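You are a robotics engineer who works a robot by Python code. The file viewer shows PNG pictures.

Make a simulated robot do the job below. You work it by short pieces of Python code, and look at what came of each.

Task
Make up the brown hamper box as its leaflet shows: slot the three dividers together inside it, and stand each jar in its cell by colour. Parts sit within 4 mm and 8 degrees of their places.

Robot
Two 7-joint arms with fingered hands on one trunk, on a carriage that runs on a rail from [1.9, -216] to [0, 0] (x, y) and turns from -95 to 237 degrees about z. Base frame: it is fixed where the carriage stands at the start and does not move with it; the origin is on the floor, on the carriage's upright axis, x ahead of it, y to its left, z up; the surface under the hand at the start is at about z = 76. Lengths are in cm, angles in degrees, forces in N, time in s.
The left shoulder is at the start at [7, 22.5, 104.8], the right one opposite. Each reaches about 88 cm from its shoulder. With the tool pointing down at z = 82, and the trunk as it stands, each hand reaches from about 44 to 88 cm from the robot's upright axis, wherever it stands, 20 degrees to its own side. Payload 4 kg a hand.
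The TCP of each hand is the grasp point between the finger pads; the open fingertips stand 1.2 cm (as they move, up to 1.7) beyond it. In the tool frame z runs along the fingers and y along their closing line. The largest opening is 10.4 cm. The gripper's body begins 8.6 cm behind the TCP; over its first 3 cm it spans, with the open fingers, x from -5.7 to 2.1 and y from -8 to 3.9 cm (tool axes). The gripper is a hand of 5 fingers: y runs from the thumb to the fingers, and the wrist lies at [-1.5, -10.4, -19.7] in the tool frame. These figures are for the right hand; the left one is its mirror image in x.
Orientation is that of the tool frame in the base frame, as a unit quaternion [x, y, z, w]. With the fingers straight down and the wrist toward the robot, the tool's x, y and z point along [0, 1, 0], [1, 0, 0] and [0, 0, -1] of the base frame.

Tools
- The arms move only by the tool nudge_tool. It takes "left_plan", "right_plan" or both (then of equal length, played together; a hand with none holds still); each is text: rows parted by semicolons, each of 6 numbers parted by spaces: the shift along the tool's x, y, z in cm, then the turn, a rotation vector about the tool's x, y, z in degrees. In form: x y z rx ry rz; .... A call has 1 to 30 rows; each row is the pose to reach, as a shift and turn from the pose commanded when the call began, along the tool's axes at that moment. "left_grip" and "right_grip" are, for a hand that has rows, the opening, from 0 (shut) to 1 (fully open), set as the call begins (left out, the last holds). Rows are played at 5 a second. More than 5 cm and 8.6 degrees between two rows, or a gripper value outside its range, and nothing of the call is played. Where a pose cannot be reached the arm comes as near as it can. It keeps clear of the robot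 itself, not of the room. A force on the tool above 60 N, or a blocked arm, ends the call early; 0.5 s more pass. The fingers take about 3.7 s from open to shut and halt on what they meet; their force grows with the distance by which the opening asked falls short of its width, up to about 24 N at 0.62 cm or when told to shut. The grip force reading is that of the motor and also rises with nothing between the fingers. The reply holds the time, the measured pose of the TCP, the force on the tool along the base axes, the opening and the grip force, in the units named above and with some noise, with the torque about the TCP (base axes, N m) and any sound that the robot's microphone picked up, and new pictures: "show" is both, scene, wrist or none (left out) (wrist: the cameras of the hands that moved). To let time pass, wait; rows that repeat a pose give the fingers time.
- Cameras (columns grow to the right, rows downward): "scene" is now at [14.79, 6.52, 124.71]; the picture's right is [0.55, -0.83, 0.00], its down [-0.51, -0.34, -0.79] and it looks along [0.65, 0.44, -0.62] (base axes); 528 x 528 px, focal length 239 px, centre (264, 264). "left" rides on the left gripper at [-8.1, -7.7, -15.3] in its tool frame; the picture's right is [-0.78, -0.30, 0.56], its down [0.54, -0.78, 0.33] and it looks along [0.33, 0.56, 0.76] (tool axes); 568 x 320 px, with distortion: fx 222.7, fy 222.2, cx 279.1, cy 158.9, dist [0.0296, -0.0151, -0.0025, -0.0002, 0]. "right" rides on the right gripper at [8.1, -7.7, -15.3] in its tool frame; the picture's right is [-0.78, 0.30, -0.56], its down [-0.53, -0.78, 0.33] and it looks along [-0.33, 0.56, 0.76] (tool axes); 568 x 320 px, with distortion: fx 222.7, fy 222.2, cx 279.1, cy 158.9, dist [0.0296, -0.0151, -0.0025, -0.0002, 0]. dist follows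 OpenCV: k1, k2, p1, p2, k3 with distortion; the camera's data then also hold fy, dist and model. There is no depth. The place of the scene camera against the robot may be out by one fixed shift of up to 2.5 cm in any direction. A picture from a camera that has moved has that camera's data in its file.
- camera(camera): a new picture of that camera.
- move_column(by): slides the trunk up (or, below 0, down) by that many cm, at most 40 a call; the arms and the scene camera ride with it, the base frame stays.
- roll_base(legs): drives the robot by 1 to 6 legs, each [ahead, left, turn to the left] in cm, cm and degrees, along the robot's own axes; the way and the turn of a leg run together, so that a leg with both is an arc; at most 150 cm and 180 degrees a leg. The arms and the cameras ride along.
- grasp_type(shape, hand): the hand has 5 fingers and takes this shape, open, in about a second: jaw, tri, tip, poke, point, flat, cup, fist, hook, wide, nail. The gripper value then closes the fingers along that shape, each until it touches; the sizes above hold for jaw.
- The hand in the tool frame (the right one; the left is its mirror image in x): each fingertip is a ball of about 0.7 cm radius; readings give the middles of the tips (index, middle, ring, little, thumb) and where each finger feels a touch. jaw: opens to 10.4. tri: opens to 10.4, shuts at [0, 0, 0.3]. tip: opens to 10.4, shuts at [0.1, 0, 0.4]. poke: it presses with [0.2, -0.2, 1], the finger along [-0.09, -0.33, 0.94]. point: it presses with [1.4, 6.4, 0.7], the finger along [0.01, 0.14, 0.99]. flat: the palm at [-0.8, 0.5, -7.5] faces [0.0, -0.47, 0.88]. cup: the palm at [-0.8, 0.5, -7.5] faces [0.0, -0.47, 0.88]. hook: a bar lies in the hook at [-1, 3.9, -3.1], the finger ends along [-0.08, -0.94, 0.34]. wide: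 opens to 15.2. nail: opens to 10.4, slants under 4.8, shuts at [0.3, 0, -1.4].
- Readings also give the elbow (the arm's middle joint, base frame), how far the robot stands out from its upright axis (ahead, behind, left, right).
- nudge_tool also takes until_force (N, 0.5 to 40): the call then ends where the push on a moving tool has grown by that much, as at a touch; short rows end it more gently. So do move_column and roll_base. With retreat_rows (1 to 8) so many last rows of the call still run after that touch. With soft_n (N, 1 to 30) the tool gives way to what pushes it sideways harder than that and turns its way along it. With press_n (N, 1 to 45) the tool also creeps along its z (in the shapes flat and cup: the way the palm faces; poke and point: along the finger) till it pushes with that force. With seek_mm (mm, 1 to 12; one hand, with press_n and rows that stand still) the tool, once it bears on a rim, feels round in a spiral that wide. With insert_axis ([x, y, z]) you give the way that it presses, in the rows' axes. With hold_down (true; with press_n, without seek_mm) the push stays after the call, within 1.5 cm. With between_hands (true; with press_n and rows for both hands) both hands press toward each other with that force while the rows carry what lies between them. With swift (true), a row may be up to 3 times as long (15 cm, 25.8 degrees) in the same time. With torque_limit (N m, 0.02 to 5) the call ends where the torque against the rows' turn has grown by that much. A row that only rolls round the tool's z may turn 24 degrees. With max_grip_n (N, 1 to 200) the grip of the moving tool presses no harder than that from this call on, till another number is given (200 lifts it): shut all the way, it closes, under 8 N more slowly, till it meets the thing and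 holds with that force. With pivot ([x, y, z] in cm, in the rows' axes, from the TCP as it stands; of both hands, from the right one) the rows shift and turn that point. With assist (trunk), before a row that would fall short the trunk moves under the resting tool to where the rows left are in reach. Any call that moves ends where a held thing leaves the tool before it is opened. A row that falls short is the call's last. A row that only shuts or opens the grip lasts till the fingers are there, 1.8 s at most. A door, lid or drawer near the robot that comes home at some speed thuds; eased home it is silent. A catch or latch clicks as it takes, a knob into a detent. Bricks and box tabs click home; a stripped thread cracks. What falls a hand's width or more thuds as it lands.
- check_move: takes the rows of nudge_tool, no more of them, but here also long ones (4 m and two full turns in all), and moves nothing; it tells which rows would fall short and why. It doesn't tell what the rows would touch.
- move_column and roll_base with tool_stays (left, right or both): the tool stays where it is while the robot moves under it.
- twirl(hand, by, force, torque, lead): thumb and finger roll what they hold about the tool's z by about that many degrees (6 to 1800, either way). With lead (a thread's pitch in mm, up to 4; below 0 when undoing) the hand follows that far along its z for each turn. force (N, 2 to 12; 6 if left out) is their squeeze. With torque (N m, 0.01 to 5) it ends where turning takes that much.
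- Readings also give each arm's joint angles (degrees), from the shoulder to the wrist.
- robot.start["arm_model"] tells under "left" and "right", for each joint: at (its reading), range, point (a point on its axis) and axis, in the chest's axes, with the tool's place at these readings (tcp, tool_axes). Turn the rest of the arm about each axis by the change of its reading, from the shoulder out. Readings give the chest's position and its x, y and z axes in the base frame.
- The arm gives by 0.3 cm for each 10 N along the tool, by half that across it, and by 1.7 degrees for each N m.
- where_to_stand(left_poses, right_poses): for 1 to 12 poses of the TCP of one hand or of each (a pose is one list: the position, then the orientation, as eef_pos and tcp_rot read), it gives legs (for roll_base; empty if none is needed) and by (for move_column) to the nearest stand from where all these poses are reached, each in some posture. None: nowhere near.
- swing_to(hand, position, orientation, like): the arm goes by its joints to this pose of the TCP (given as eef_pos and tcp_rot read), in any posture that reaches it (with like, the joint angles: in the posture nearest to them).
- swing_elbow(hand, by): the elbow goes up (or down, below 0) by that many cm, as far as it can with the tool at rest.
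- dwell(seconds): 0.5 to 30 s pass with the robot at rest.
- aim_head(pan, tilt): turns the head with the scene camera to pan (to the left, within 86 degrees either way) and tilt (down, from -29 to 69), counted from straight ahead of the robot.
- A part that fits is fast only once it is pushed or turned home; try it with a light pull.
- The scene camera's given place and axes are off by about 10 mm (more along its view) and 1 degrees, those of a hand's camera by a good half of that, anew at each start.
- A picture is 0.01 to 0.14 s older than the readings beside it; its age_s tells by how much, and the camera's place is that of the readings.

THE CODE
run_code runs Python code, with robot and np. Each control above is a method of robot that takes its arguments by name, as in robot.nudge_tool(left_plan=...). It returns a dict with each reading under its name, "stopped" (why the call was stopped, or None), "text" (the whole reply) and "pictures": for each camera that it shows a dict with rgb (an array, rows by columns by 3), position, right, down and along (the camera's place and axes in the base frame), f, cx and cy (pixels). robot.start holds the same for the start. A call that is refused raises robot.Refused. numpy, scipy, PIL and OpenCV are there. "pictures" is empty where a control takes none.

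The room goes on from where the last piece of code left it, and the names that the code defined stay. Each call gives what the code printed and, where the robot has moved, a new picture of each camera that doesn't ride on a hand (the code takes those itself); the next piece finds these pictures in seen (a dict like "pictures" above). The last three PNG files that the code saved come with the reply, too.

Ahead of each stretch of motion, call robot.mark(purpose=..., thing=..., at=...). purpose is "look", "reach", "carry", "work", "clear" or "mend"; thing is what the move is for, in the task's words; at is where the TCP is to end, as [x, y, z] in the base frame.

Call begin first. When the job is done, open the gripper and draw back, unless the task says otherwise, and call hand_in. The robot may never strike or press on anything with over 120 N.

Request:
begin()

```text
The code runs in /workdir/runs/start0.
time: 0.0
left_eef_pos: [34.67, 45.69, 109.36]
left_tcp_rot: [0.707, 0.707, 0.0, 0.0]
left_wrist_force: [-0.6, 1.1, 0.5]
left_torque: [0.0, -0.02, 0.03]
left_gripper_width: 10.36
left_gripper_force: 0.1
left_shape: jaw
left_fingertips: [[-0.66, 5.8, 0.29], [1.11, 5.9, 0.46], [2.74, 6.02, 0.02], [4.29, 5.8, -1.91], [0.01, -5.86, 0.15]]
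left_joint angles: [74.2, 102.1, -28.0, 115.5, 103.0, -94.5, 19.5]
left_elbow: [1.63, 55.83, 108.24]
right_eef_pos: [51.54, 7.24, 100.55]
right_tcp_rot: [0.707, 0.707, 0.0, 0.001]
right_wrist_force: [0.0, 0.2, 0.0]
right_torque: [0.0, 0.01, 0.01]
right_gripper_width: 10.38
right_gripper_force: 0.1
right_shape: jaw
right_fingertips: [[0.61, 5.76, 0.3], [-1.04, 5.92, 0.44], [-2.79, 5.91, 0.06], [-4.27, 5.67, -1.89], [0.02, -5.89, 0.17]]
right_joint angles: [107.1, 8.8, -81.8, 96.4, -109.1, 96.8, -95.0]
right_elbow: [39.46, -25.85, 114.96]
trunk travel left (down, up): [-54.3, 39.7]
robot x, y, heading: [0.14, -0.21, -0.2]
stands out: [59.2, 22.8, 62.8, 238.1]
chest position: [0.09, 0.05, 104.91]
chest axes: [[1.0, 0.0, 0.0], [0.0, 1.0, 0.0], [0.0, 0.0, 1.0]]
head pan, tilt: [33.7, 38.2]
at 0 s; pictures: scene
```

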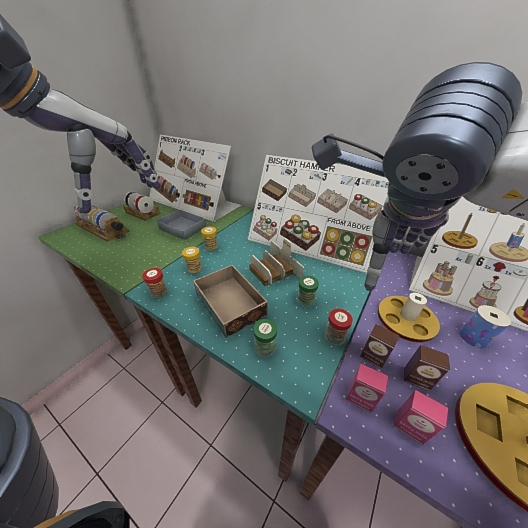

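```python
from PIL import Image
import cv2, json
print(robot.start.keys())
for k,v in robot.start.items():
    if k not in ('pictures','text'): print(k, v)
p=robot.start['pictures']['scene']
print({k:v for k,v in p.items() if k!='rgb'})
def save(p,name,box=None,s=3):
    im=Image.fromarray(np.asarray(p['rgb']).astype(np.uint8))
    if box: im=im.crop(box)
    im=im.resize((int(im.width*s),int(im.height*s)),Image.LANCZOS)
    im.save(name)
save(p,'a.png',(120,130,400,380),4)
l=robot.camera(camera='left'); r=robot.camera(camera='right')
save(l['pictures']['left'],'l.png',None,2)
save(r['pictures']['right'],'r.png',None,2)
print({k:v for k,v in l['pictures']['left'].items() if k!='rgb'})
print({k:v for k,v in r['pictures']['right'].items() if k!='rgb'})
```

```text
dict_keys(['stopped', 'text', 'time', 'left_eef_pos', 'left_tcp_rot', 'left_wrist_force', 'left_torque', 'left_gripper_width', 'left_gripper_force', 'left_shape', 'left_fingertips', 'left_joint angles', 'left_elbow', 'right_eef_pos', 'right_tcp_rot', 'right_wrist_force', 'right_torque', 'right_gripper_width', 'right_gripper_force', 'right_shape', 'right_fingertips', 'right_joint angles', 'right_elbow', 'trunk travel left (down, up)', 'robot x, y, heading', 'stands out', 'chest position', 'chest axes', 'head pan, tilt', 'pictures', 'arm_model'])
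stopped None
time 0.0
left_eef_pos [34.67, 45.69, 109.36]
left_tcp_rot [0.707, 0.707, 0.0, 0.0]
left_wrist_force [-0.6, 1.1, 0.5]
left_torque [0.0, -0.02, 0.03]
left_gripper_width 10.36
left_gripper_force 0.1
left_shape jaw
left_fingertips [[-0.66, 5.8, 0.29], [1.11, 5.9, 0.46], [2.74, 6.02, 0.02], [4.29, 5.8, -1.91], [0.01, -5.86, 0.15]]
left_joint angles [74.2, 102.1, -28.0, 115.5, 103.0, -94.5, 19.5]
left_elbow [1.63, 55.83, 108.24]
right_eef_pos [51.54, 7.24, 100.55]
right_tcp_rot [0.707, 0.707, 0.0, 0.001]
right_wrist_force [0.0, 0.2, 0.0]
right_torque [0.0, 0.01, 0.01]
right_gripper_width 10.38
right_gripper_force 0.1
right_shape jaw
right_fingertips [[0.61, 5.76, 0.3], [-1.04, 5.92, 0.44], [-2.79, 5.91, 0.06], [-4.27, 5.67, -1.89], [0.02, -5.89, 0.17]]
right_joint angles [107.1, 8.8, -81.8, 96.4, -109.1, 96.8, -95.0]
right_elbow [39.46, -25.85, 114.96]
trunk travel left (down, up) [-54.3, 39.7]
robot x, y, heading [0.14, -0.21, -0.2]
stands out [59.2, 22.8, 62.8, 238.1]
chest position [0.09, 0.05, 104.91]
chest axes [[1.0, 0.0, 0.0], [0.0, 1.0, 0.0], [0.0, 0.0, 1.0]]
head pan, tilt [33.7, 38.2]
arm_model {'left': {'at': [74.15, 102.15, -28.02, 115.53, 102.97, -94.48, 19.45], 'range': [[-66.0, 170.0], [-23.0, 147.0], [-147.0, 147.0], [2.0, 144.0], [-164.0, 164.0], [-115.0, 115.0], [-172.0, 172.0]], 'point': [[7.0, 15.5, 0.0], [7.0, 22.5, 0.0], [4.93, 32.47, 0.59], [1.48, 55.94, 3.4], [8.91, 54.38, 10.56], [24.21, 47.16, 24.24], [27.53, 47.15, 19.85]], 'axis': [[0.0, -1.0, 0.0], [0.273, 0.0, 0.962], [0.2024, -0.9776, -0.0575], [0.702, 0.1857, -0.6875], [-0.7034, 0.3321, -0.6284], [-0.2663, -0.9429, -0.2003], [-0.602, 0.0004, 0.7985]], 'slides': [False, False, False, False, False, False, False], 'tcp': [34.66, 45.65, 4.52], 'tool_axes': [[0.0004, 1.0, -0.0003], [1.0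, -0.0004, 0.0003], [0.0003, -0.0003, -1.0]]}, 'right': {'at': [107.1, 8.84, -81.83, 96.44, -109.1, 96.84, -94.96], 'range': [[-66.0, 170.0], [-23.0, 147.0], [-147.0, 147.0], [2.0, 144.0], [-164.0, 164.0], [-115.0, 115.0], [-172.0, 172.0]], 'point': [[7.0, -15.5, 0.0], [7.0, -22.5, 0.0], [16.63, -24.07, 2.96], [39.32, -25.77, 10.24], [41.19, -15.73, 12.36], [41.12, 5.8, 15.56], [44.43, 5.8, 11.16]], 'axis': [[0.0, -1.0, 0.0], [0.294, 0.0, -0.9558], [0.9444, -0.1537, 0.2905], [-0.3119, -0.1405, 0.9397], [-0.003, 0.9891, 0.1469], [-0.7957, 0.0866, -0.5995], [0.6017, 0.0001, -0.7987]], 'slides': [False, False, False, False, False, False, False], 'tcp': [51.56, 7.3, -4.17], 'tool_axes': [[0.0001, 1.0, 0.0001], [1.0, -0.0001, -0.0001], [-0.0001, 0.0001, -1.0]]}}
{'position': array([ 14.79,   6.52, 124.71]), 'right': array([ 0.5544, -0.8323,  0.    ]), 'down': array([-0.5148, -0.3429, -0.7858]), 'along': array([ 0.654 ,  0.4356, -0.6185]), 'f': 239.0, 'cx': 264.0, 'cy': 264.0, 'age_s': 0.074}
{'position': array([ 26.97,  37.54, 124.6 ]), 'right': array([-0.2966, -0.7756, -0.557 ]), 'down': array([-0.7765,  0.5354, -0.3321]), 'along': array([ 0.5559,  0.3341, -0.7612]), 'f': 222.7, 'cx': 279.1, 'cy': 158.9, 'fy': 222.2, 'dist': array([ 0.0296, -0.0151, -0.0025, -0.0002,  0.    ]), 'model': 'radial', 'age_s': 0.075}
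{'position': array([ 43.96,  15.26, 115.84]), 'right': array([ 0.2967, -0.7766,  0.5558]), 'down': array([-0.7774, -0.5344, -0.3318]), 'along': array([ 0.5547, -0.3336, -0.7623]), 'f': 222.7, 'cx': 279.1, 'cy': 158.9, 'fy': 222.2, 'dist': array([ 0.0296, -0.0151, -0.0025, -0.0002,  0.    ]), 'model': 'radial', 'age_s': 0.086}
at 0 s; pictures: a.png, l.png, r.png
```

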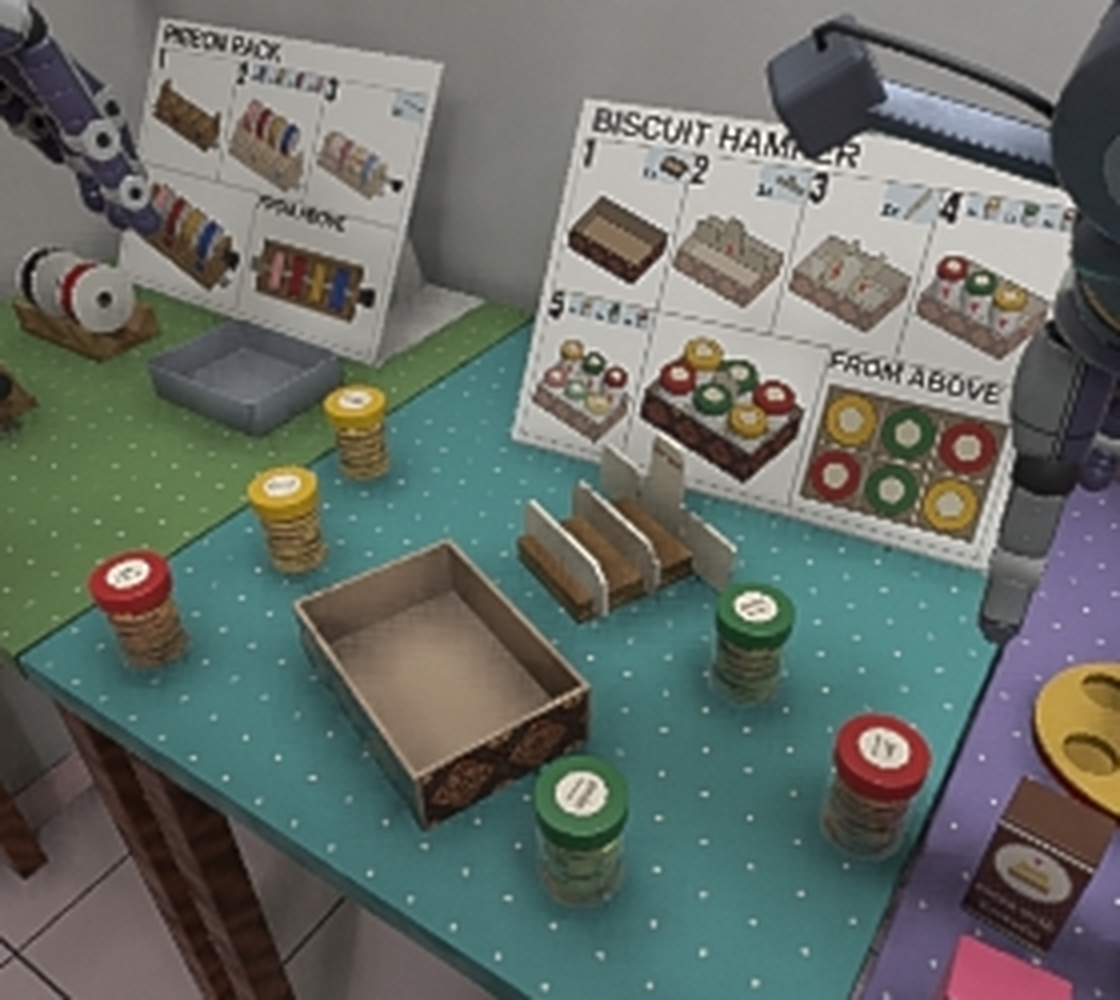

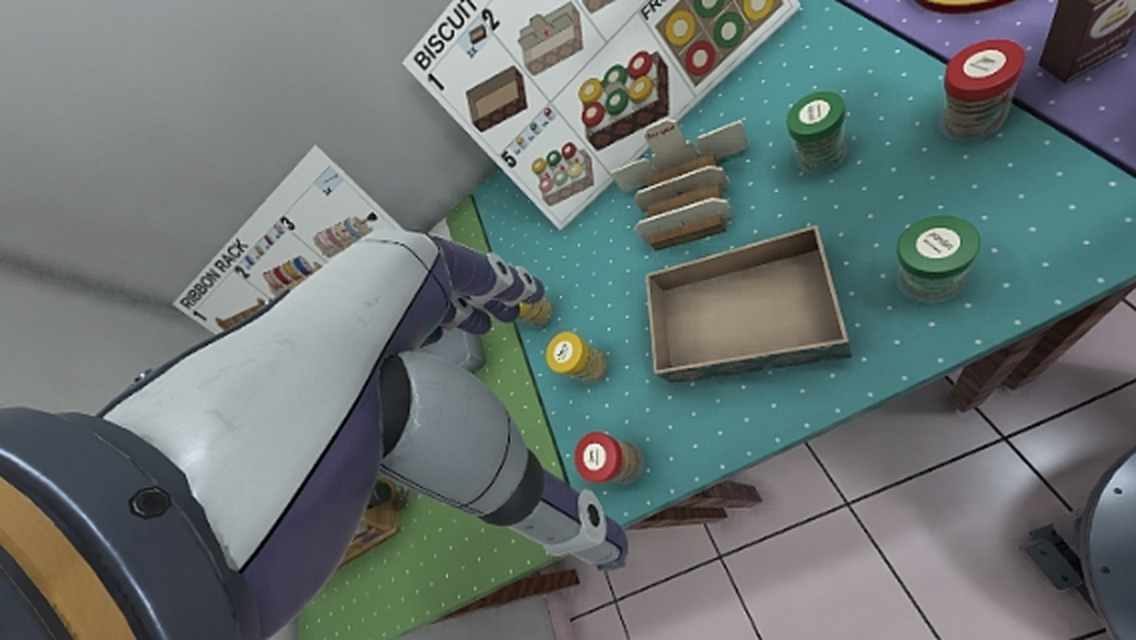

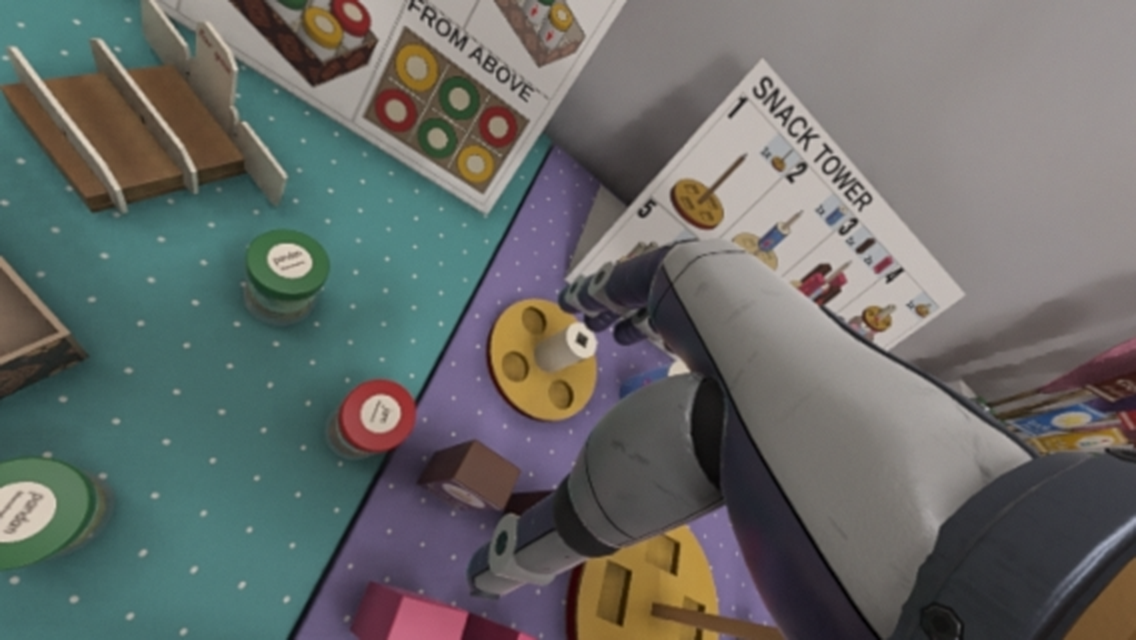

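```python
from scipy.spatial.transform import Rotation as Rot
def grab(cam,n=6):
    ims=[];
    for i in range(n):
        r=robot.camera(camera=cam); p=r['pictures'][cam]; ims.append(np.asarray(p['rgb']).astype(np.float32))
    p=dict(p); p['rgb']=np.mean(ims,0); return p
S0=grab('scene',10); L0=grab('left',10); R0=grab('right',10)
def save(p,name,box=None,s=3,grid=0,gain=1.0):
    a=np.clip(np.asarray(p['rgb']).astype(np.float32)*gain,0,255)
    if box is None: box=(0,0,a.shape[1],a.shape[0])
    box=[int(b) for b in box]
    box=[max(box[0],0),max(box[1],0),min(box[2],a.shape[1]),min(box[3],a.shape[0])]
    a=a[box[1]:box[3],box[0]:box[2]]
    im=cv2.resize(a,None,fx=s,fy=s,interpolation=cv2.INTER_CUBIC)
    im=np.ascontiguousarray(np.clip(im,0,255).astype(np.uint8))
    if grid:
        for u in range((box[0]//grid+1)*grid,box[2],grid):
            x=int((u-box[0]+0.5)*s); cv2.line(im,(x,0),(x,8),(255,255,0),1); cv2.putText(im,str(u),(x-12,20),0,0.4,(255,255,0),1)
            for v in range((box[1]//grid+1)*grid,box[3],grid):
                y=int((v-box[1]+0.5)*s); cv2.circle(im,(x,y),1,(255,0,255),-1)
        for v in range((box[1]//grid+1)*grid,box[3],grid):
            y=int((v-box[1]+0.5)*s); cv2.line(im,(0,y),(8,y),(255,255,0),1); cv2.putText(im,str(v),(10,y+4),0,0.4,(255,255,0),1)
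    Image.fromarray(im).save(name)
save(S0,'a.png',(240,150,400,280),7)
save(L0,'l.png',(190,0,420,140),5)
save(R0,'r.png',(0,0,320,130),4)
```

```text
at 0 s; pictures: a.png, l.png, r.png
```

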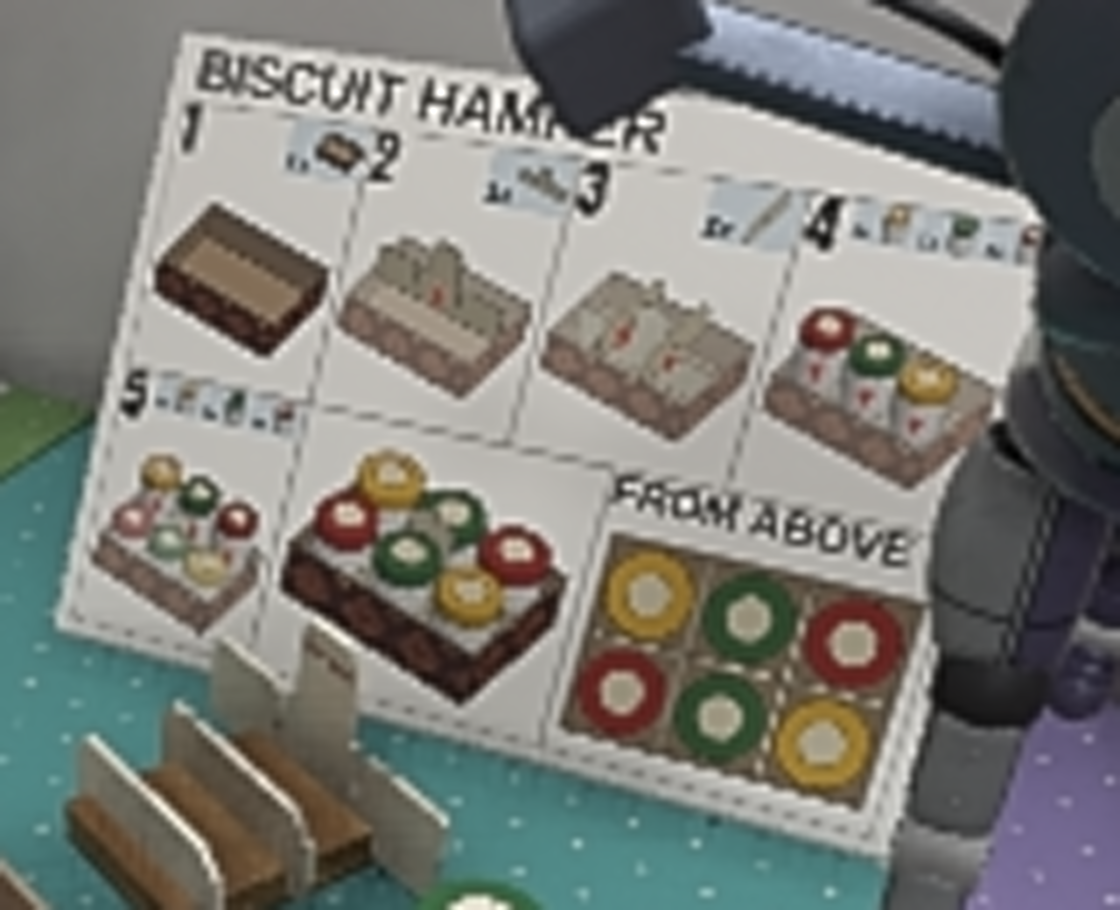

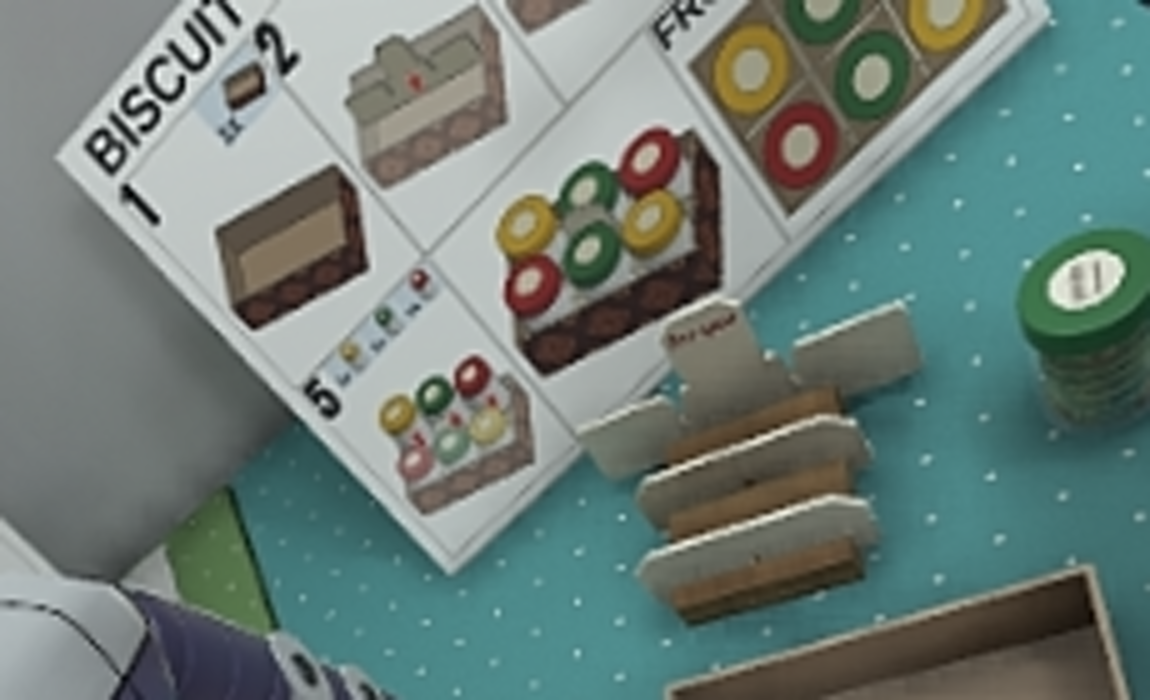

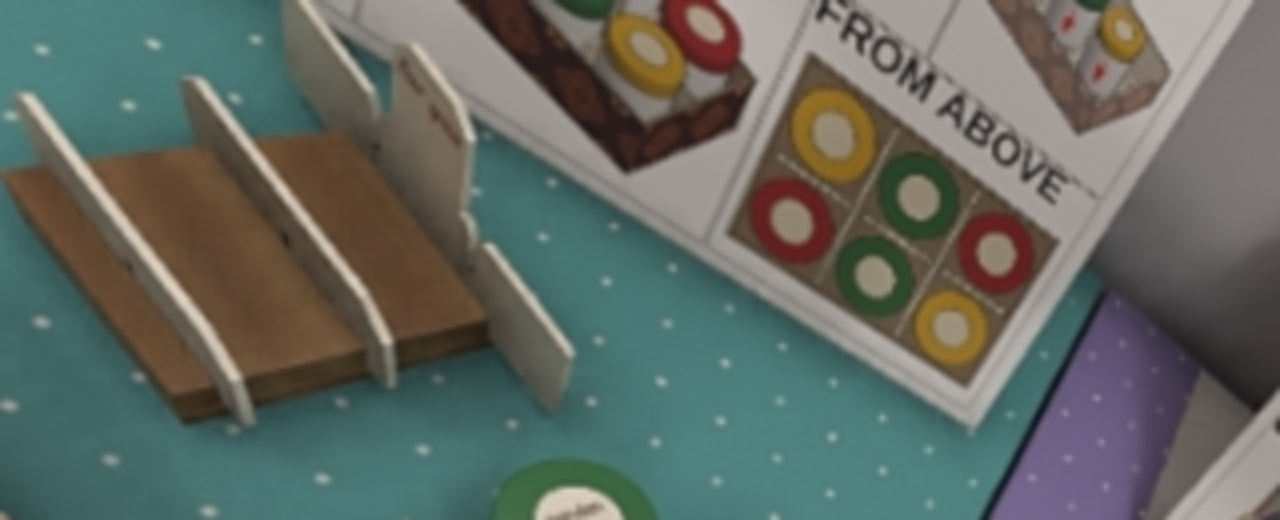

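```python
save(S0,'a.png',(180,225,330,365),7,grid=10)
save(L0,'l.png',(295,50,435,200),7,grid=10)
save(R0,'r.png',(0,0,170,210),5,grid=10)
```

```text
at 0 s; pictures: a.png, l.png, r.png
```

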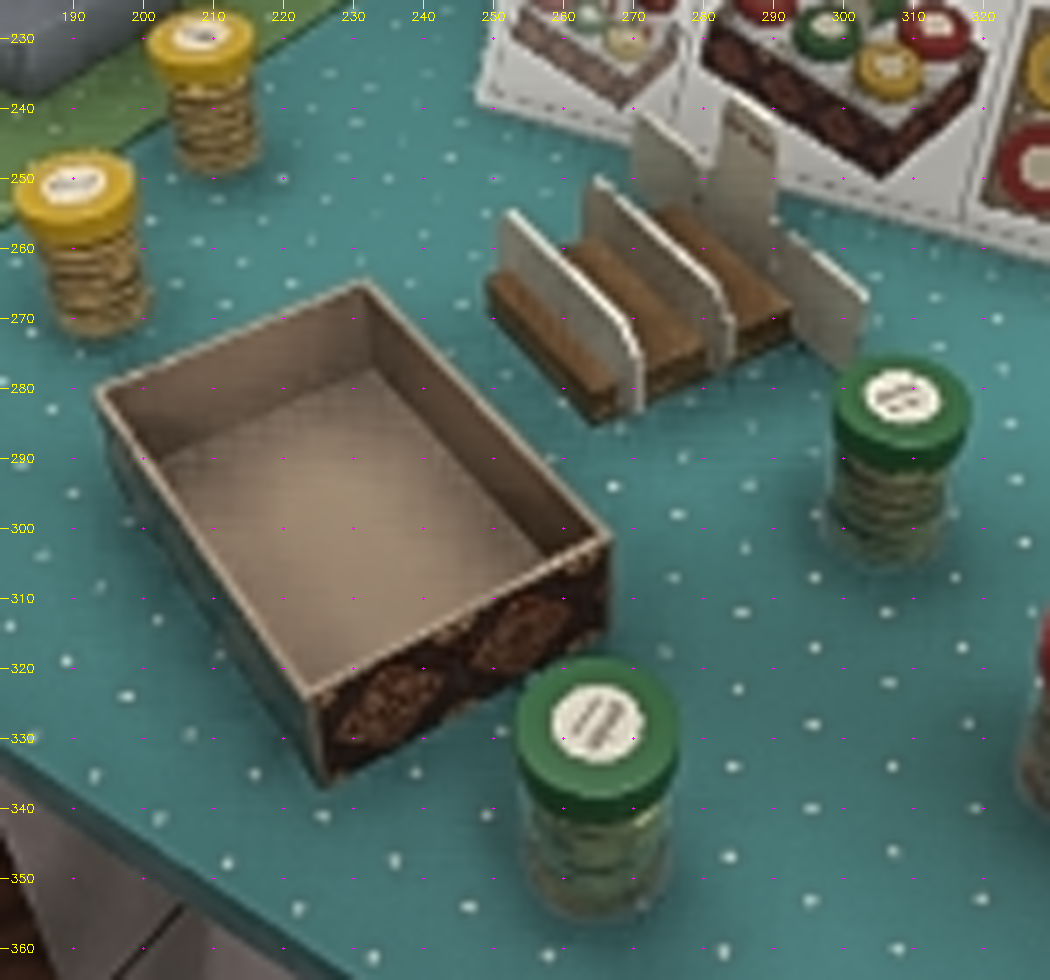

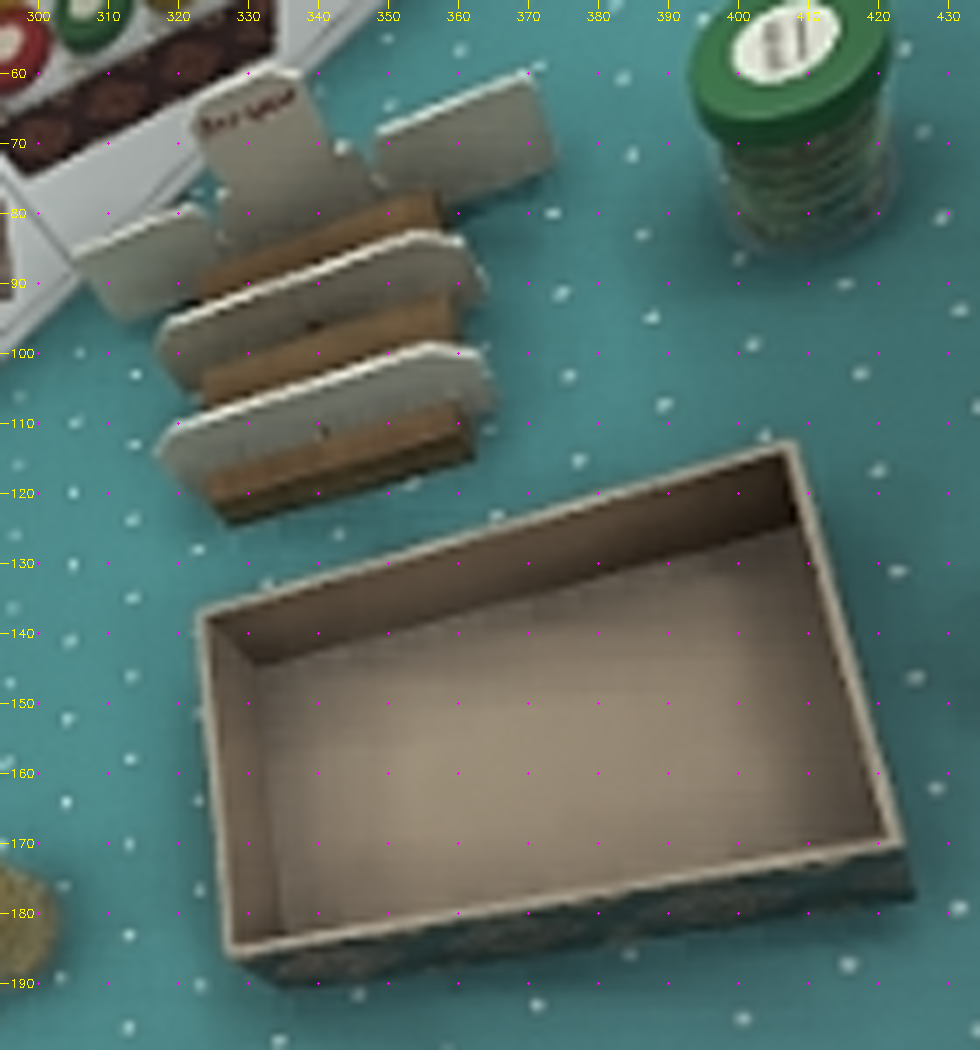

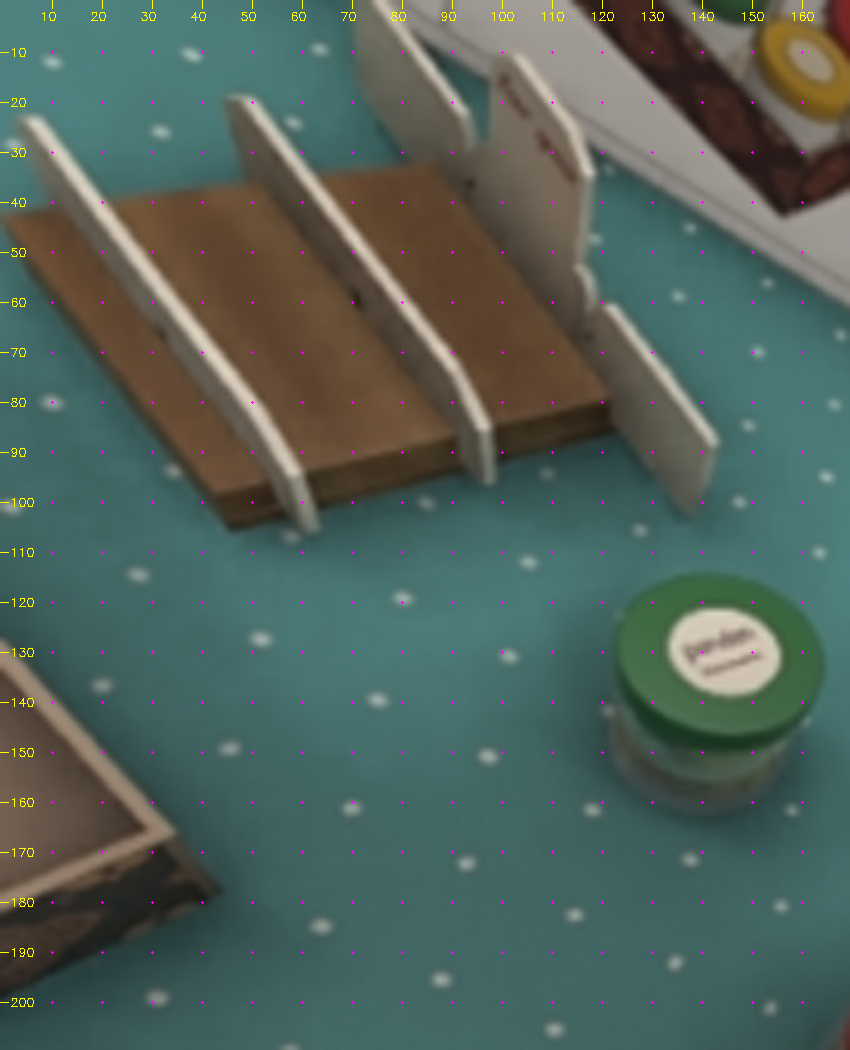

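```python
from scipy import ndimage as ndi
from scipy.optimize import least_squares
np.set_printoptions(precision=3,suppress=True,linewidth=160)
def camR(p):
    M=np.array([p['right'],p['down'],p['along']],float).T
    U,_,Vt=np.linalg.svd(M); return U@Vt
def KD(p):
    return np.array([[p['f'],0,p['cx']],[0,p.get('fy',p['f']),p['cy']],[0,0,1.]]), np.array(p.get('dist',np.zeros(5)),float)
def rays(p,uv):
    uv=np.array(uv,float).reshape(-1,1,2); K,D=KD(p)
    n=cv2.undistortPointsIter(uv,K,D,None,None,(3,50,1e-9)).reshape(-1,2)
    d=np.c_[n,np.ones(len(n))]@camR(p).T
    return d/np.linalg.norm(d,axis=1,keepdims=True)
def onz(p,uv,z):
    d=rays(p,uv); o=np.array(p['position'],float)
    return o+d*((z-o[2])/d[:,2])[:,None]
def proj(p,X):
    X=np.array(X,float).reshape(-1,3); c=(X-np.array(p['position'],float))@camR(p)
    K,D=KD(p); x=c[:,0]/c[:,2]; y=c[:,1]/c[:,2]; r2=x*x+y*y
    k=1+D[0]*r2+D[1]*r2**2+D[4]*r2**3
    xd=x*k+2*D[2]*x*y+D[3]*(r2+2*x*x); yd=y*k+D[2]*(r2+2*y*y)+2*D[3]*x*y
    return np.c_[K[0,0]*xd+K[0,2],K[1,1]*yd+K[1,2]]
def tri(obs):
    A=np.zeros((3,3)); b=np.zeros(3)
    for p,uv in obs:
        d=rays(p,uv)[0]; M=np.eye(3)-np.outer(d,d); A+=M; b+=M@np.array(p['position'],float)
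    X=np.linalg.solve(A,b)
    return X,[np.round(proj(p,X)[0]-np.array(uv),1).tolist() for p,uv in obs]
def dots(p):
    a=np.asarray(p['rgb'],np.float32); r=a[...,0]
    bg=np.stack([ndi.median_filter(a[...,i],size=11) for i in range(3)],-1)
    teal=(bg[...,1]>bg[...,0]*1.3)&(bg[...,2]>bg[...,0]*1.3)&(np.abs(bg[...,1]-bg[...,2])<0.18*bg[...,1])
    d=r-bg[...,0]; ds=ndi.gaussian_filter(d,0.7)
    mx=(ds==ndi.maximum_filter(ds,5))&(ds>9)&ndi.binary_erosion(teal,iterations=3)
    out=[]
    for v,u in zip(*np.nonzero(mx)):
        if v<4 or u<4 or v>a.shape[0]-5 or u>a.shape[1]-5: continue
        w=d[v-4:v+5,u-4:u+5].copy(); 
        edge=np.r_[w[0],w[-1],w[:,0],w[:,-1]]
        w=w[1:-1,1:-1]
        if edge.min()<-14: continue
        w=np.clip(w-0.2*w.max(),0,None)
        yy,xx=np.mgrid[-3:4,-3:4]
        out.append((u+(w*xx).sum()/w.sum(),v+(w*yy).sum()/w.sum()))
    return np.array(out)
def topview(p,z,x0,x1,y0,y1,s=15):
    xs=np.arange(x1,x0,-1/s); ys=np.arange(y1,y0,-1/s)
    X,Y=np.meshgrid(xs,ys,indexing='ij')
    P=np.c_[X.ravel(),Y.ravel(),np.full(X.size,z)]
    uv=proj(p,P).astype(np.float32)
    c=(P-np.array(p['position'],float))@camR(p); bad=(c[:,2]<=0)|(np.hypot(c[:,0],c[:,1])>1.7*c[:,2]); uv[bad]=-10
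    uv=uv.reshape(X.shape+(2,))
    return np.clip(cv2.remap(np.asarray(p['rgb'],np.float32),uv[...,0],uv[...,1],cv2.INTER_CUBIC),0,255).astype(np.uint8)
import matplotlib; matplotlib.use('Agg')
import matplotlib.pyplot as plt
plt.figure(figsize=(12,12))
for p,c in ((S0,'k'),(L0,'b'),(R0,'r')):
    D=dots(p); X=onz(p,D,76); print(len(D)); plt.plot(-X[:,1],X[:,0],c+'.')
plt.axis('equal'); plt.xlim(-70,0); plt.ylim(25,95); plt.tight_layout(); plt.savefig('a.png',dpi=90)
Image.fromarray(np.hstack([topview(p,76,25,95,0,70,7) for p in (S0,L0,R0)])).save('b.png')
```

```text
Traceback (most recent call last):
  File "code4", line 55, in <module>
    import matplotlib; matplotlib.use('Agg')
    ^^^^^^^^^^^^^^^^^
ModuleNotFoundError: No module named 'matplotlib'
at 0 s; pictures: none, as the robot has not moved
```

```python
im=np.full((1050,1050,3),255,np.uint8)
for p,c in ((S0,(0,0,0)),(L0,(0,0,255)),(R0,(255,0,0))):
    D=dots(p); X=onz(p,D,76); print(len(D))
    for x in X: cv2.circle(im,(int((70-x[1])*15),int((95-x[0])*15)),3,c,-1)
Image.fromarray(im).save('a.png')
Image.fromarray(np.hstack([topview(p,76,25,95,0,70,7) for p in (S0,L0,R0)])).save('b.png')
```

```text
107
143
87
at 0 s; pictures: a.png, b.png
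```

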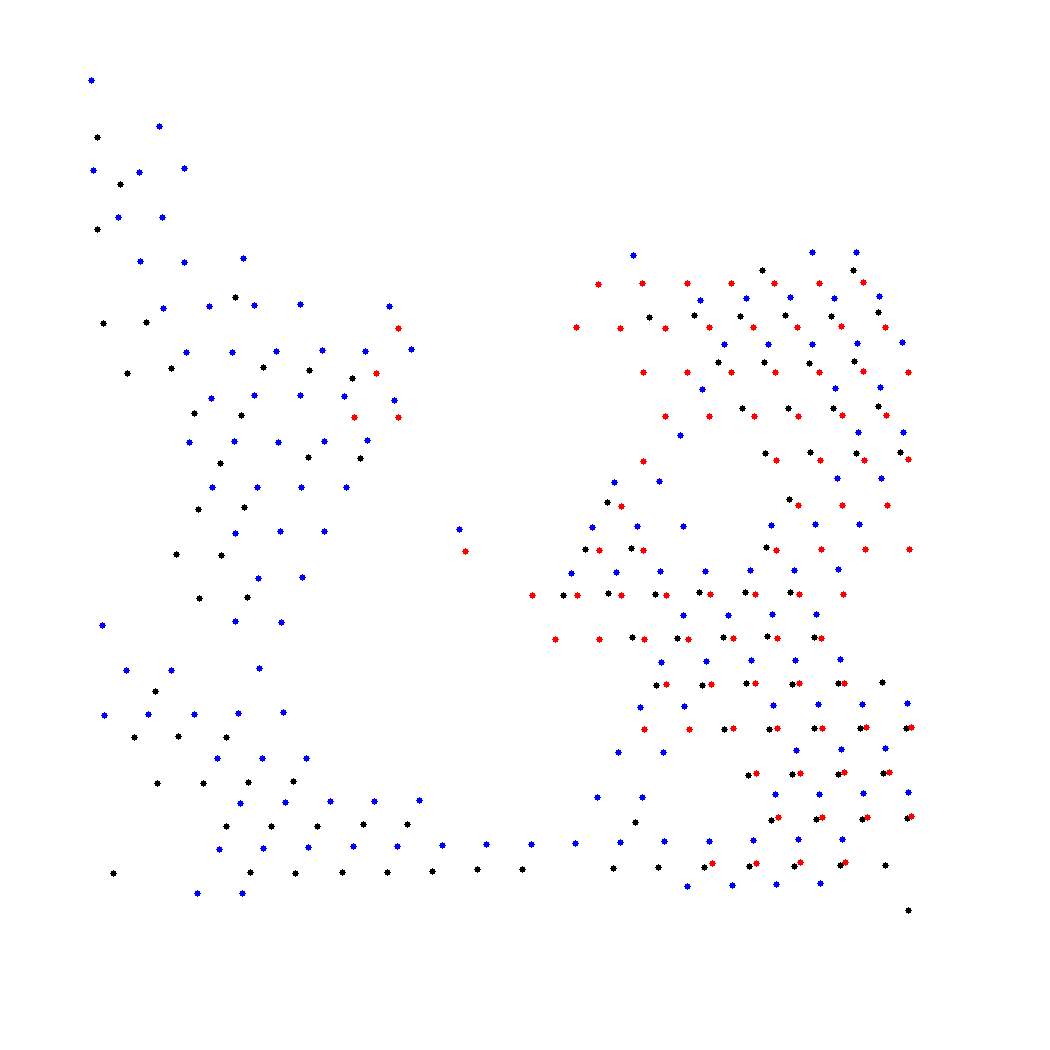

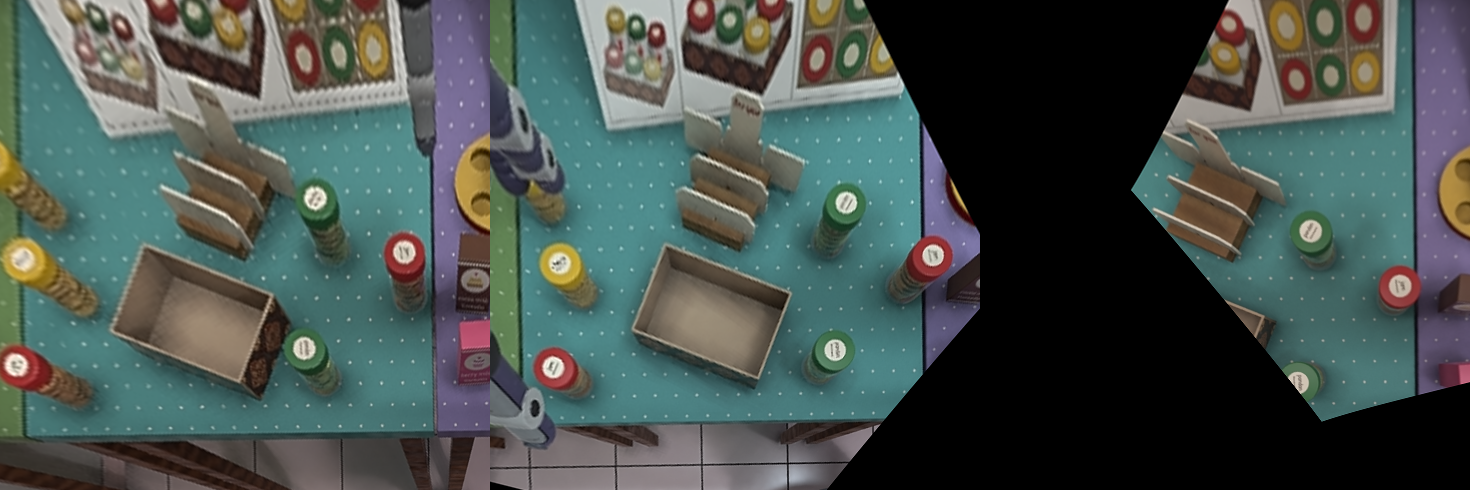

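```python
print(onz(R0,(46,105.5),76),onz(L0,(362.5,115),76),onz(S0,(264.5,285),76))
print(onz(R0,(44,178),76),onz(S0,(266.5,314.5),76))
print(onz(L0,(425.3,177.8),76),onz(S0,(226,337.3),76))
rr=robot.camera(camera='left'); print(rr.keys()); print(rr['text'])
save(L0,'l.png',(200,100,330,300),5,grid=10,gain=1.3)
save(R0,'r.png',(220,110,350,310),5,grid=10,gain=1.3)
```

```text
[[57.612 34.001 76.   ]] [[59.116 34.324 76.   ]] [[58.    35.123 76.   ]]
[[49.137 27.704 76.   ]] [[49.001 28.527 76.   ]]
[[39.486 32.272 76.   ]] [[37.91  32.746 76.   ]]
dict_keys(['stopped', 'text', 'taken', 'pictures'])
taken
at 0 s; pictures: l.png, r.png
```

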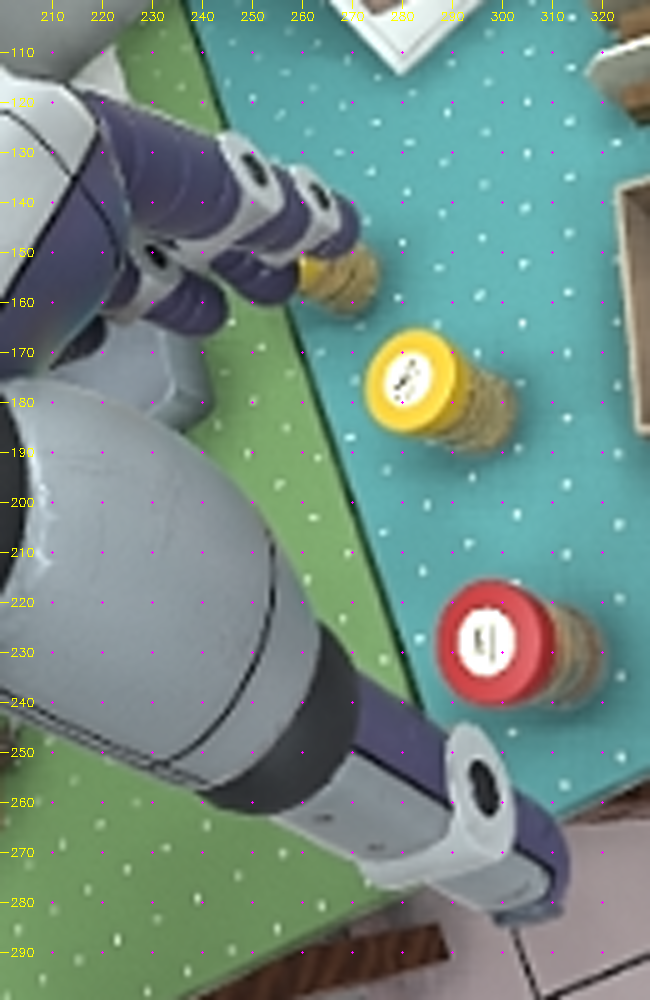

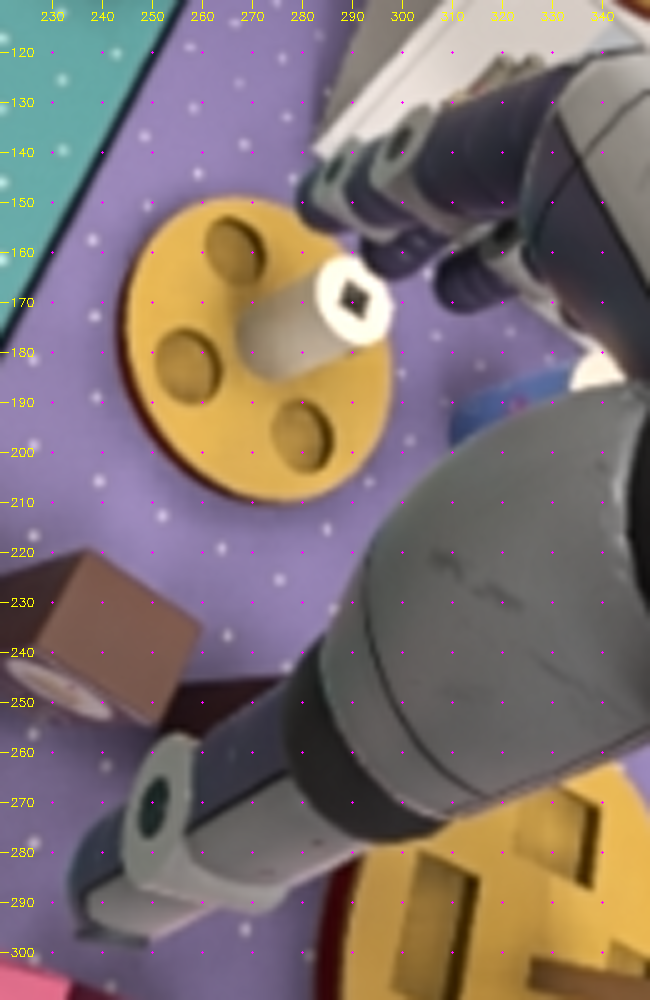

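```python
def toolcam(h):
    s=1 if h=='right' else -1
    p=R0 if h=='right' else L0
    Rt=Rot.from_quat([0.70711,0.70711,0,0]).as_matrix()
    c=dict(f=222.7,fy=222.2,cx=279.1,cy=158.9,dist=p['dist'])
    c['position']=np.array([8.1*s,-7.67,-15.27])
    c['right']=np.array([-0.776,0.2967*s,-0.5564*s]); c['down']=np.array([-0.535*s,-0.777,0.332]); c['along']=np.array([-0.3339*s,0.5553,0.7617])
    return c
def corr(p,e):
    q=dict(p); M=camR(p); q['position']=np.array(p['position'],float)+M@e[:3]
    M=M@Rot.from_rotvec(np.radians(e[3:6])).as_matrix()
    q['right'],q['down'],q['along']=M[:,0],M[:,1],M[:,2]; return q
for h in ('left','right'):
    print(proj(toolcam(h),robot.start[h+'_fingertips']))
views=[]
G=np.array([0,0,76,3.0,3.0,0.0]) # x0,y0,z,sx,sy,rot
def gridpt(G,ij):
    u=ij[:,0]*G[3]; v=(ij[:,1]+0.5*(ij[:,0]%2))*G[4]; a=np.radians(G[5])
    return np.c_[G[0]+u*np.cos(a)-v*np.sin(a),G[1]+u*np.sin(a)+v*np.cos(a),np.full(len(u),G[2])]
def assign(G,X):
    a=np.radians(G[5]); d=X[:,:2]-G[:2]; u=d[:,0]*np.cos(a)+d[:,1]*np.sin(a); v=-d[:,0]*np.sin(a)+d[:,1]*np.cos(a)
    i=np.round(u/G[3]); j=np.round(v/G[4]-0.5*(i%2)); ij=np.c_[i,j]
    return ij,np.linalg.norm(gridpt(G,ij)[:,:2]-X[:,:2],axis=1)
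# reference dot (55.4,25.6) in right cam
def nearest(p,xy):
    D=dots(p); X=onz(p,D,76); k=np.argmin(np.linalg.norm(X[:,:2]-xy,axis=1)); return D,X,X[k]
for name,p,guess in (('right',R0,(55.4,25.6)),('left',L0,(56.9,26.0)),('scene',S0,(55.4,26.3))):
    D,X,ref=nearest(p,np.array(guess)); print(name,ref)
    g=G.copy(); g[:2]=ref[:2]; Xc=X.copy()
    for rad in (8,14,22,35,70):
        ij,e=assign(g,Xc); m=(np.linalg.norm(X-ref,axis=1)<rad)&(e<0.6)
        H,_=cv2.findHomography(X[m,:2],gridpt(g,ij[m])[:,:2],0)
        Xc[:,:2]=cv2.perspectiveTransform(X[None,:,:2].copy(),H)[0]
    ij,e=assign(g,Xc); m=e<0.35; print(m.sum(),len(m),e[m].mean())
    views.append(dict(cam=name,p=p,uv=D[m],ij=ij[m]))
G[:2]=55.8,25.8
E={'left':np.zeros(6),'right':np.zeros(6),'scene':np.zeros(6)}
tipobs={'left':[(0,(265,144)),(2,(254,154)),(3,(238,160))],'right':[(0,(286,149)),(2,(298,158.5)),(3,(313,166))]}
tipsR=np.array([[0.62,5.8,0.3],[-1.08,5.9,0.44],[-2.77,5.97,0.03],[-4.28,5.72,-1.9],[0,-5.88,0.17]])
mirror=[((296,257),(250.3,271),14.5),((263.3,138.7),(286,144),20),((250.3,133.3),(300,138),18.5),((230.6,151),(320.5,156),20.5)]
extra=[]
def BA(verbose=True):
    global G,E
    n=len(views)
    def un(x): return x[:6],{'left':x[6:12],'right':x[12:18],'scene':x[18:24]},x[24:24+6*n].reshape(n,6),x[24+6*n:].reshape(-1,3)
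    tc={h:toolcam(h) for h in ('left','right')}
    def f(x):
        g,e,pv,mp=un(x); r=[]
        for v,d in zip(views,pv):
            q=corr(corr(v['p'],d),e[v['cam']]); r.append(((proj(q,gridpt(g,v['ij']))-v['uv'])/0.4).ravel())
            r.append(d/np.array([.05,.05,.05,.1,.1,.1]))
        for h in ('left','right'):
            r.append(e[h]/np.array([.4,.4,.6,.6,.6,.6]))
            q=corr(tc[h],e[h]); s=np.array([1 if h=='right' else -1,1,1])
            for k,uv in tipobs[h]: r.append((proj(q,tipsR[k]*s)[0]-uv)/2.0)
            for (ul,ur,dd),P in zip(mirror,mp): r.append((proj(q,P*s)[0]-(ur if h=='right' else ul))/0.8)
        for (ul,ur,dd),P in zip(mirror,mp): r.append([(np.linalg.norm(P-tc['right']['position'])-dd)/1.0])
        r.append(e['scene']/np.array([1.5,1.5,2,1,1,1]))
        r.append([(g[2]-76)/0.5,(g[3]-g[4])/0.05])
        for fn in extra: r.append(fn(g,e))
        return np.concatenate(r)
    mp0=np.array([tc['right']['position']+rays(tc['right'],ur)[0]*dd for ul,ur,dd in mirror])
    x0=np.r_[G,E['left'],E['right'],E['scene'],np.concatenate([v.get('d',np.zeros(6)) for v in views]),mp0.ravel()]
    s=least_squares(f,x0,loss='soft_l1',f_scale=2.0)
    G,E,pv,mp=un(s.x.copy())
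    sd=np.sqrt(np.diag(np.linalg.inv(s.jac.T@s.jac)))
    for v,d in zip(views,pv):
        v['d']=d; v['q']=corr(corr(v['p'],d),E[v['cam']])
        if verbose: print(v['cam'],len(v['uv']),'rms',np.round(np.sqrt(np.mean((proj(v['q'],gridpt(G,v['ij']))-v['uv'])**2)),2),d)
    if verbose:
        print('G',G,sd[:6]); 
        for i,h in enumerate(E): print(h,E[h],sd[6+6*i:12+6*i])
BA()
```

```text
[[267.744 145.442]
 [255.226 155.01 ]
 [240.439 161.199]
 [215.822 164.963]
 [304.406 274.992]]
[[290.672 146.068]
 [302.632 154.419]
 [317.619 162.421]
 [341.869 165.973]
 [253.119 275.293]]
right [55.329 25.578 76.   ]
87 87 0.018272312937274878
left [56.873 25.936 76.   ]
141 143 0.039361956455465606
scene [55.369 26.327 76.   ]
105 107 0.06882796124002008
right 87 rms 0.1 [ 0.002 -0.022  0.011  0.029  0.001  0.015]
left 141 rms 0.12 [ 0.016  0.018 -0.009  0.003  0.063  0.027]
scene 105 rms 0.16 [ 0.    -0.001 -0.001 -0.003  0.005  0.004]
G [55.566 25.196 76.722  3.074  3.05   0.205] [0.313 0.078 0.485 0.024 0.024 0.184]
left [-0.812  0.593 -2.475  0.21   0.538  0.565] [0.18  0.117 0.37  0.149 0.133 0.158]
right [ 1.292  0.009 -1.581  0.143  0.513  0.109] [0.181 0.114 0.373 0.16  0.15  0.158]
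scene [ 0.447 -0.737 -1.362 -0.318  0.531  0.385] [0.19  0.237 0.375 0.127 0.188 0.157]
at 0 s; pictures: none, as the robot has not moved
```

```python
for v in views:
    def f(x):
        g=np.array([55.33,25.58,76,3*x[6],3,0]); return (proj(corr(v['p'],x[:6]),gridpt(g,v['ij']))-v['uv']).ravel()
    s=least_squares(f,np.r_[np.zeros(6),1.0]); q=corr(v['p'],s.x[:6])
    print(v['cam'],s.x,q['position'],q['position']-v['p']['position'],np.sqrt(np.mean(s.fun**2)), camR(v['p'])@s.x[3:6])
    v['q0']=q
print(onz(views[0]['q0'],(46,105.5),76),onz(views[1]['q0'],(362.5,115),76),onz(views[2]['q0'],(264.5,285),76))
```

```text
right [ 0.003  0.167 -0.821  0.036  0.666  0.262  1.01 ] [ 43.376  15.442 116.412] [-0.584  0.182  0.572] 0.09262076828611775 [-0.362 -0.471 -0.401]
left [-0.259  1.044 -1.032  0.331  0.68   0.745  1.008] [ 25.663  37.955 125.183] [-1.307  0.415  0.583] 0.1183833266825859 [-0.212  0.356 -0.977]
scene [ 0.126 -0.086  0.281 -0.389  0.567  0.587  1.005] [ 15.088   6.568 124.603] [ 0.298  0.048 -0.107] 0.15727075322282677 [-0.123  0.386 -0.809]
[[57.687 34.097 76.   ]] [[57.704 33.982 76.   ]] [[57.962 34.194 76.   ]]
at 0 s; pictures: none, as the robot has not moved
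```

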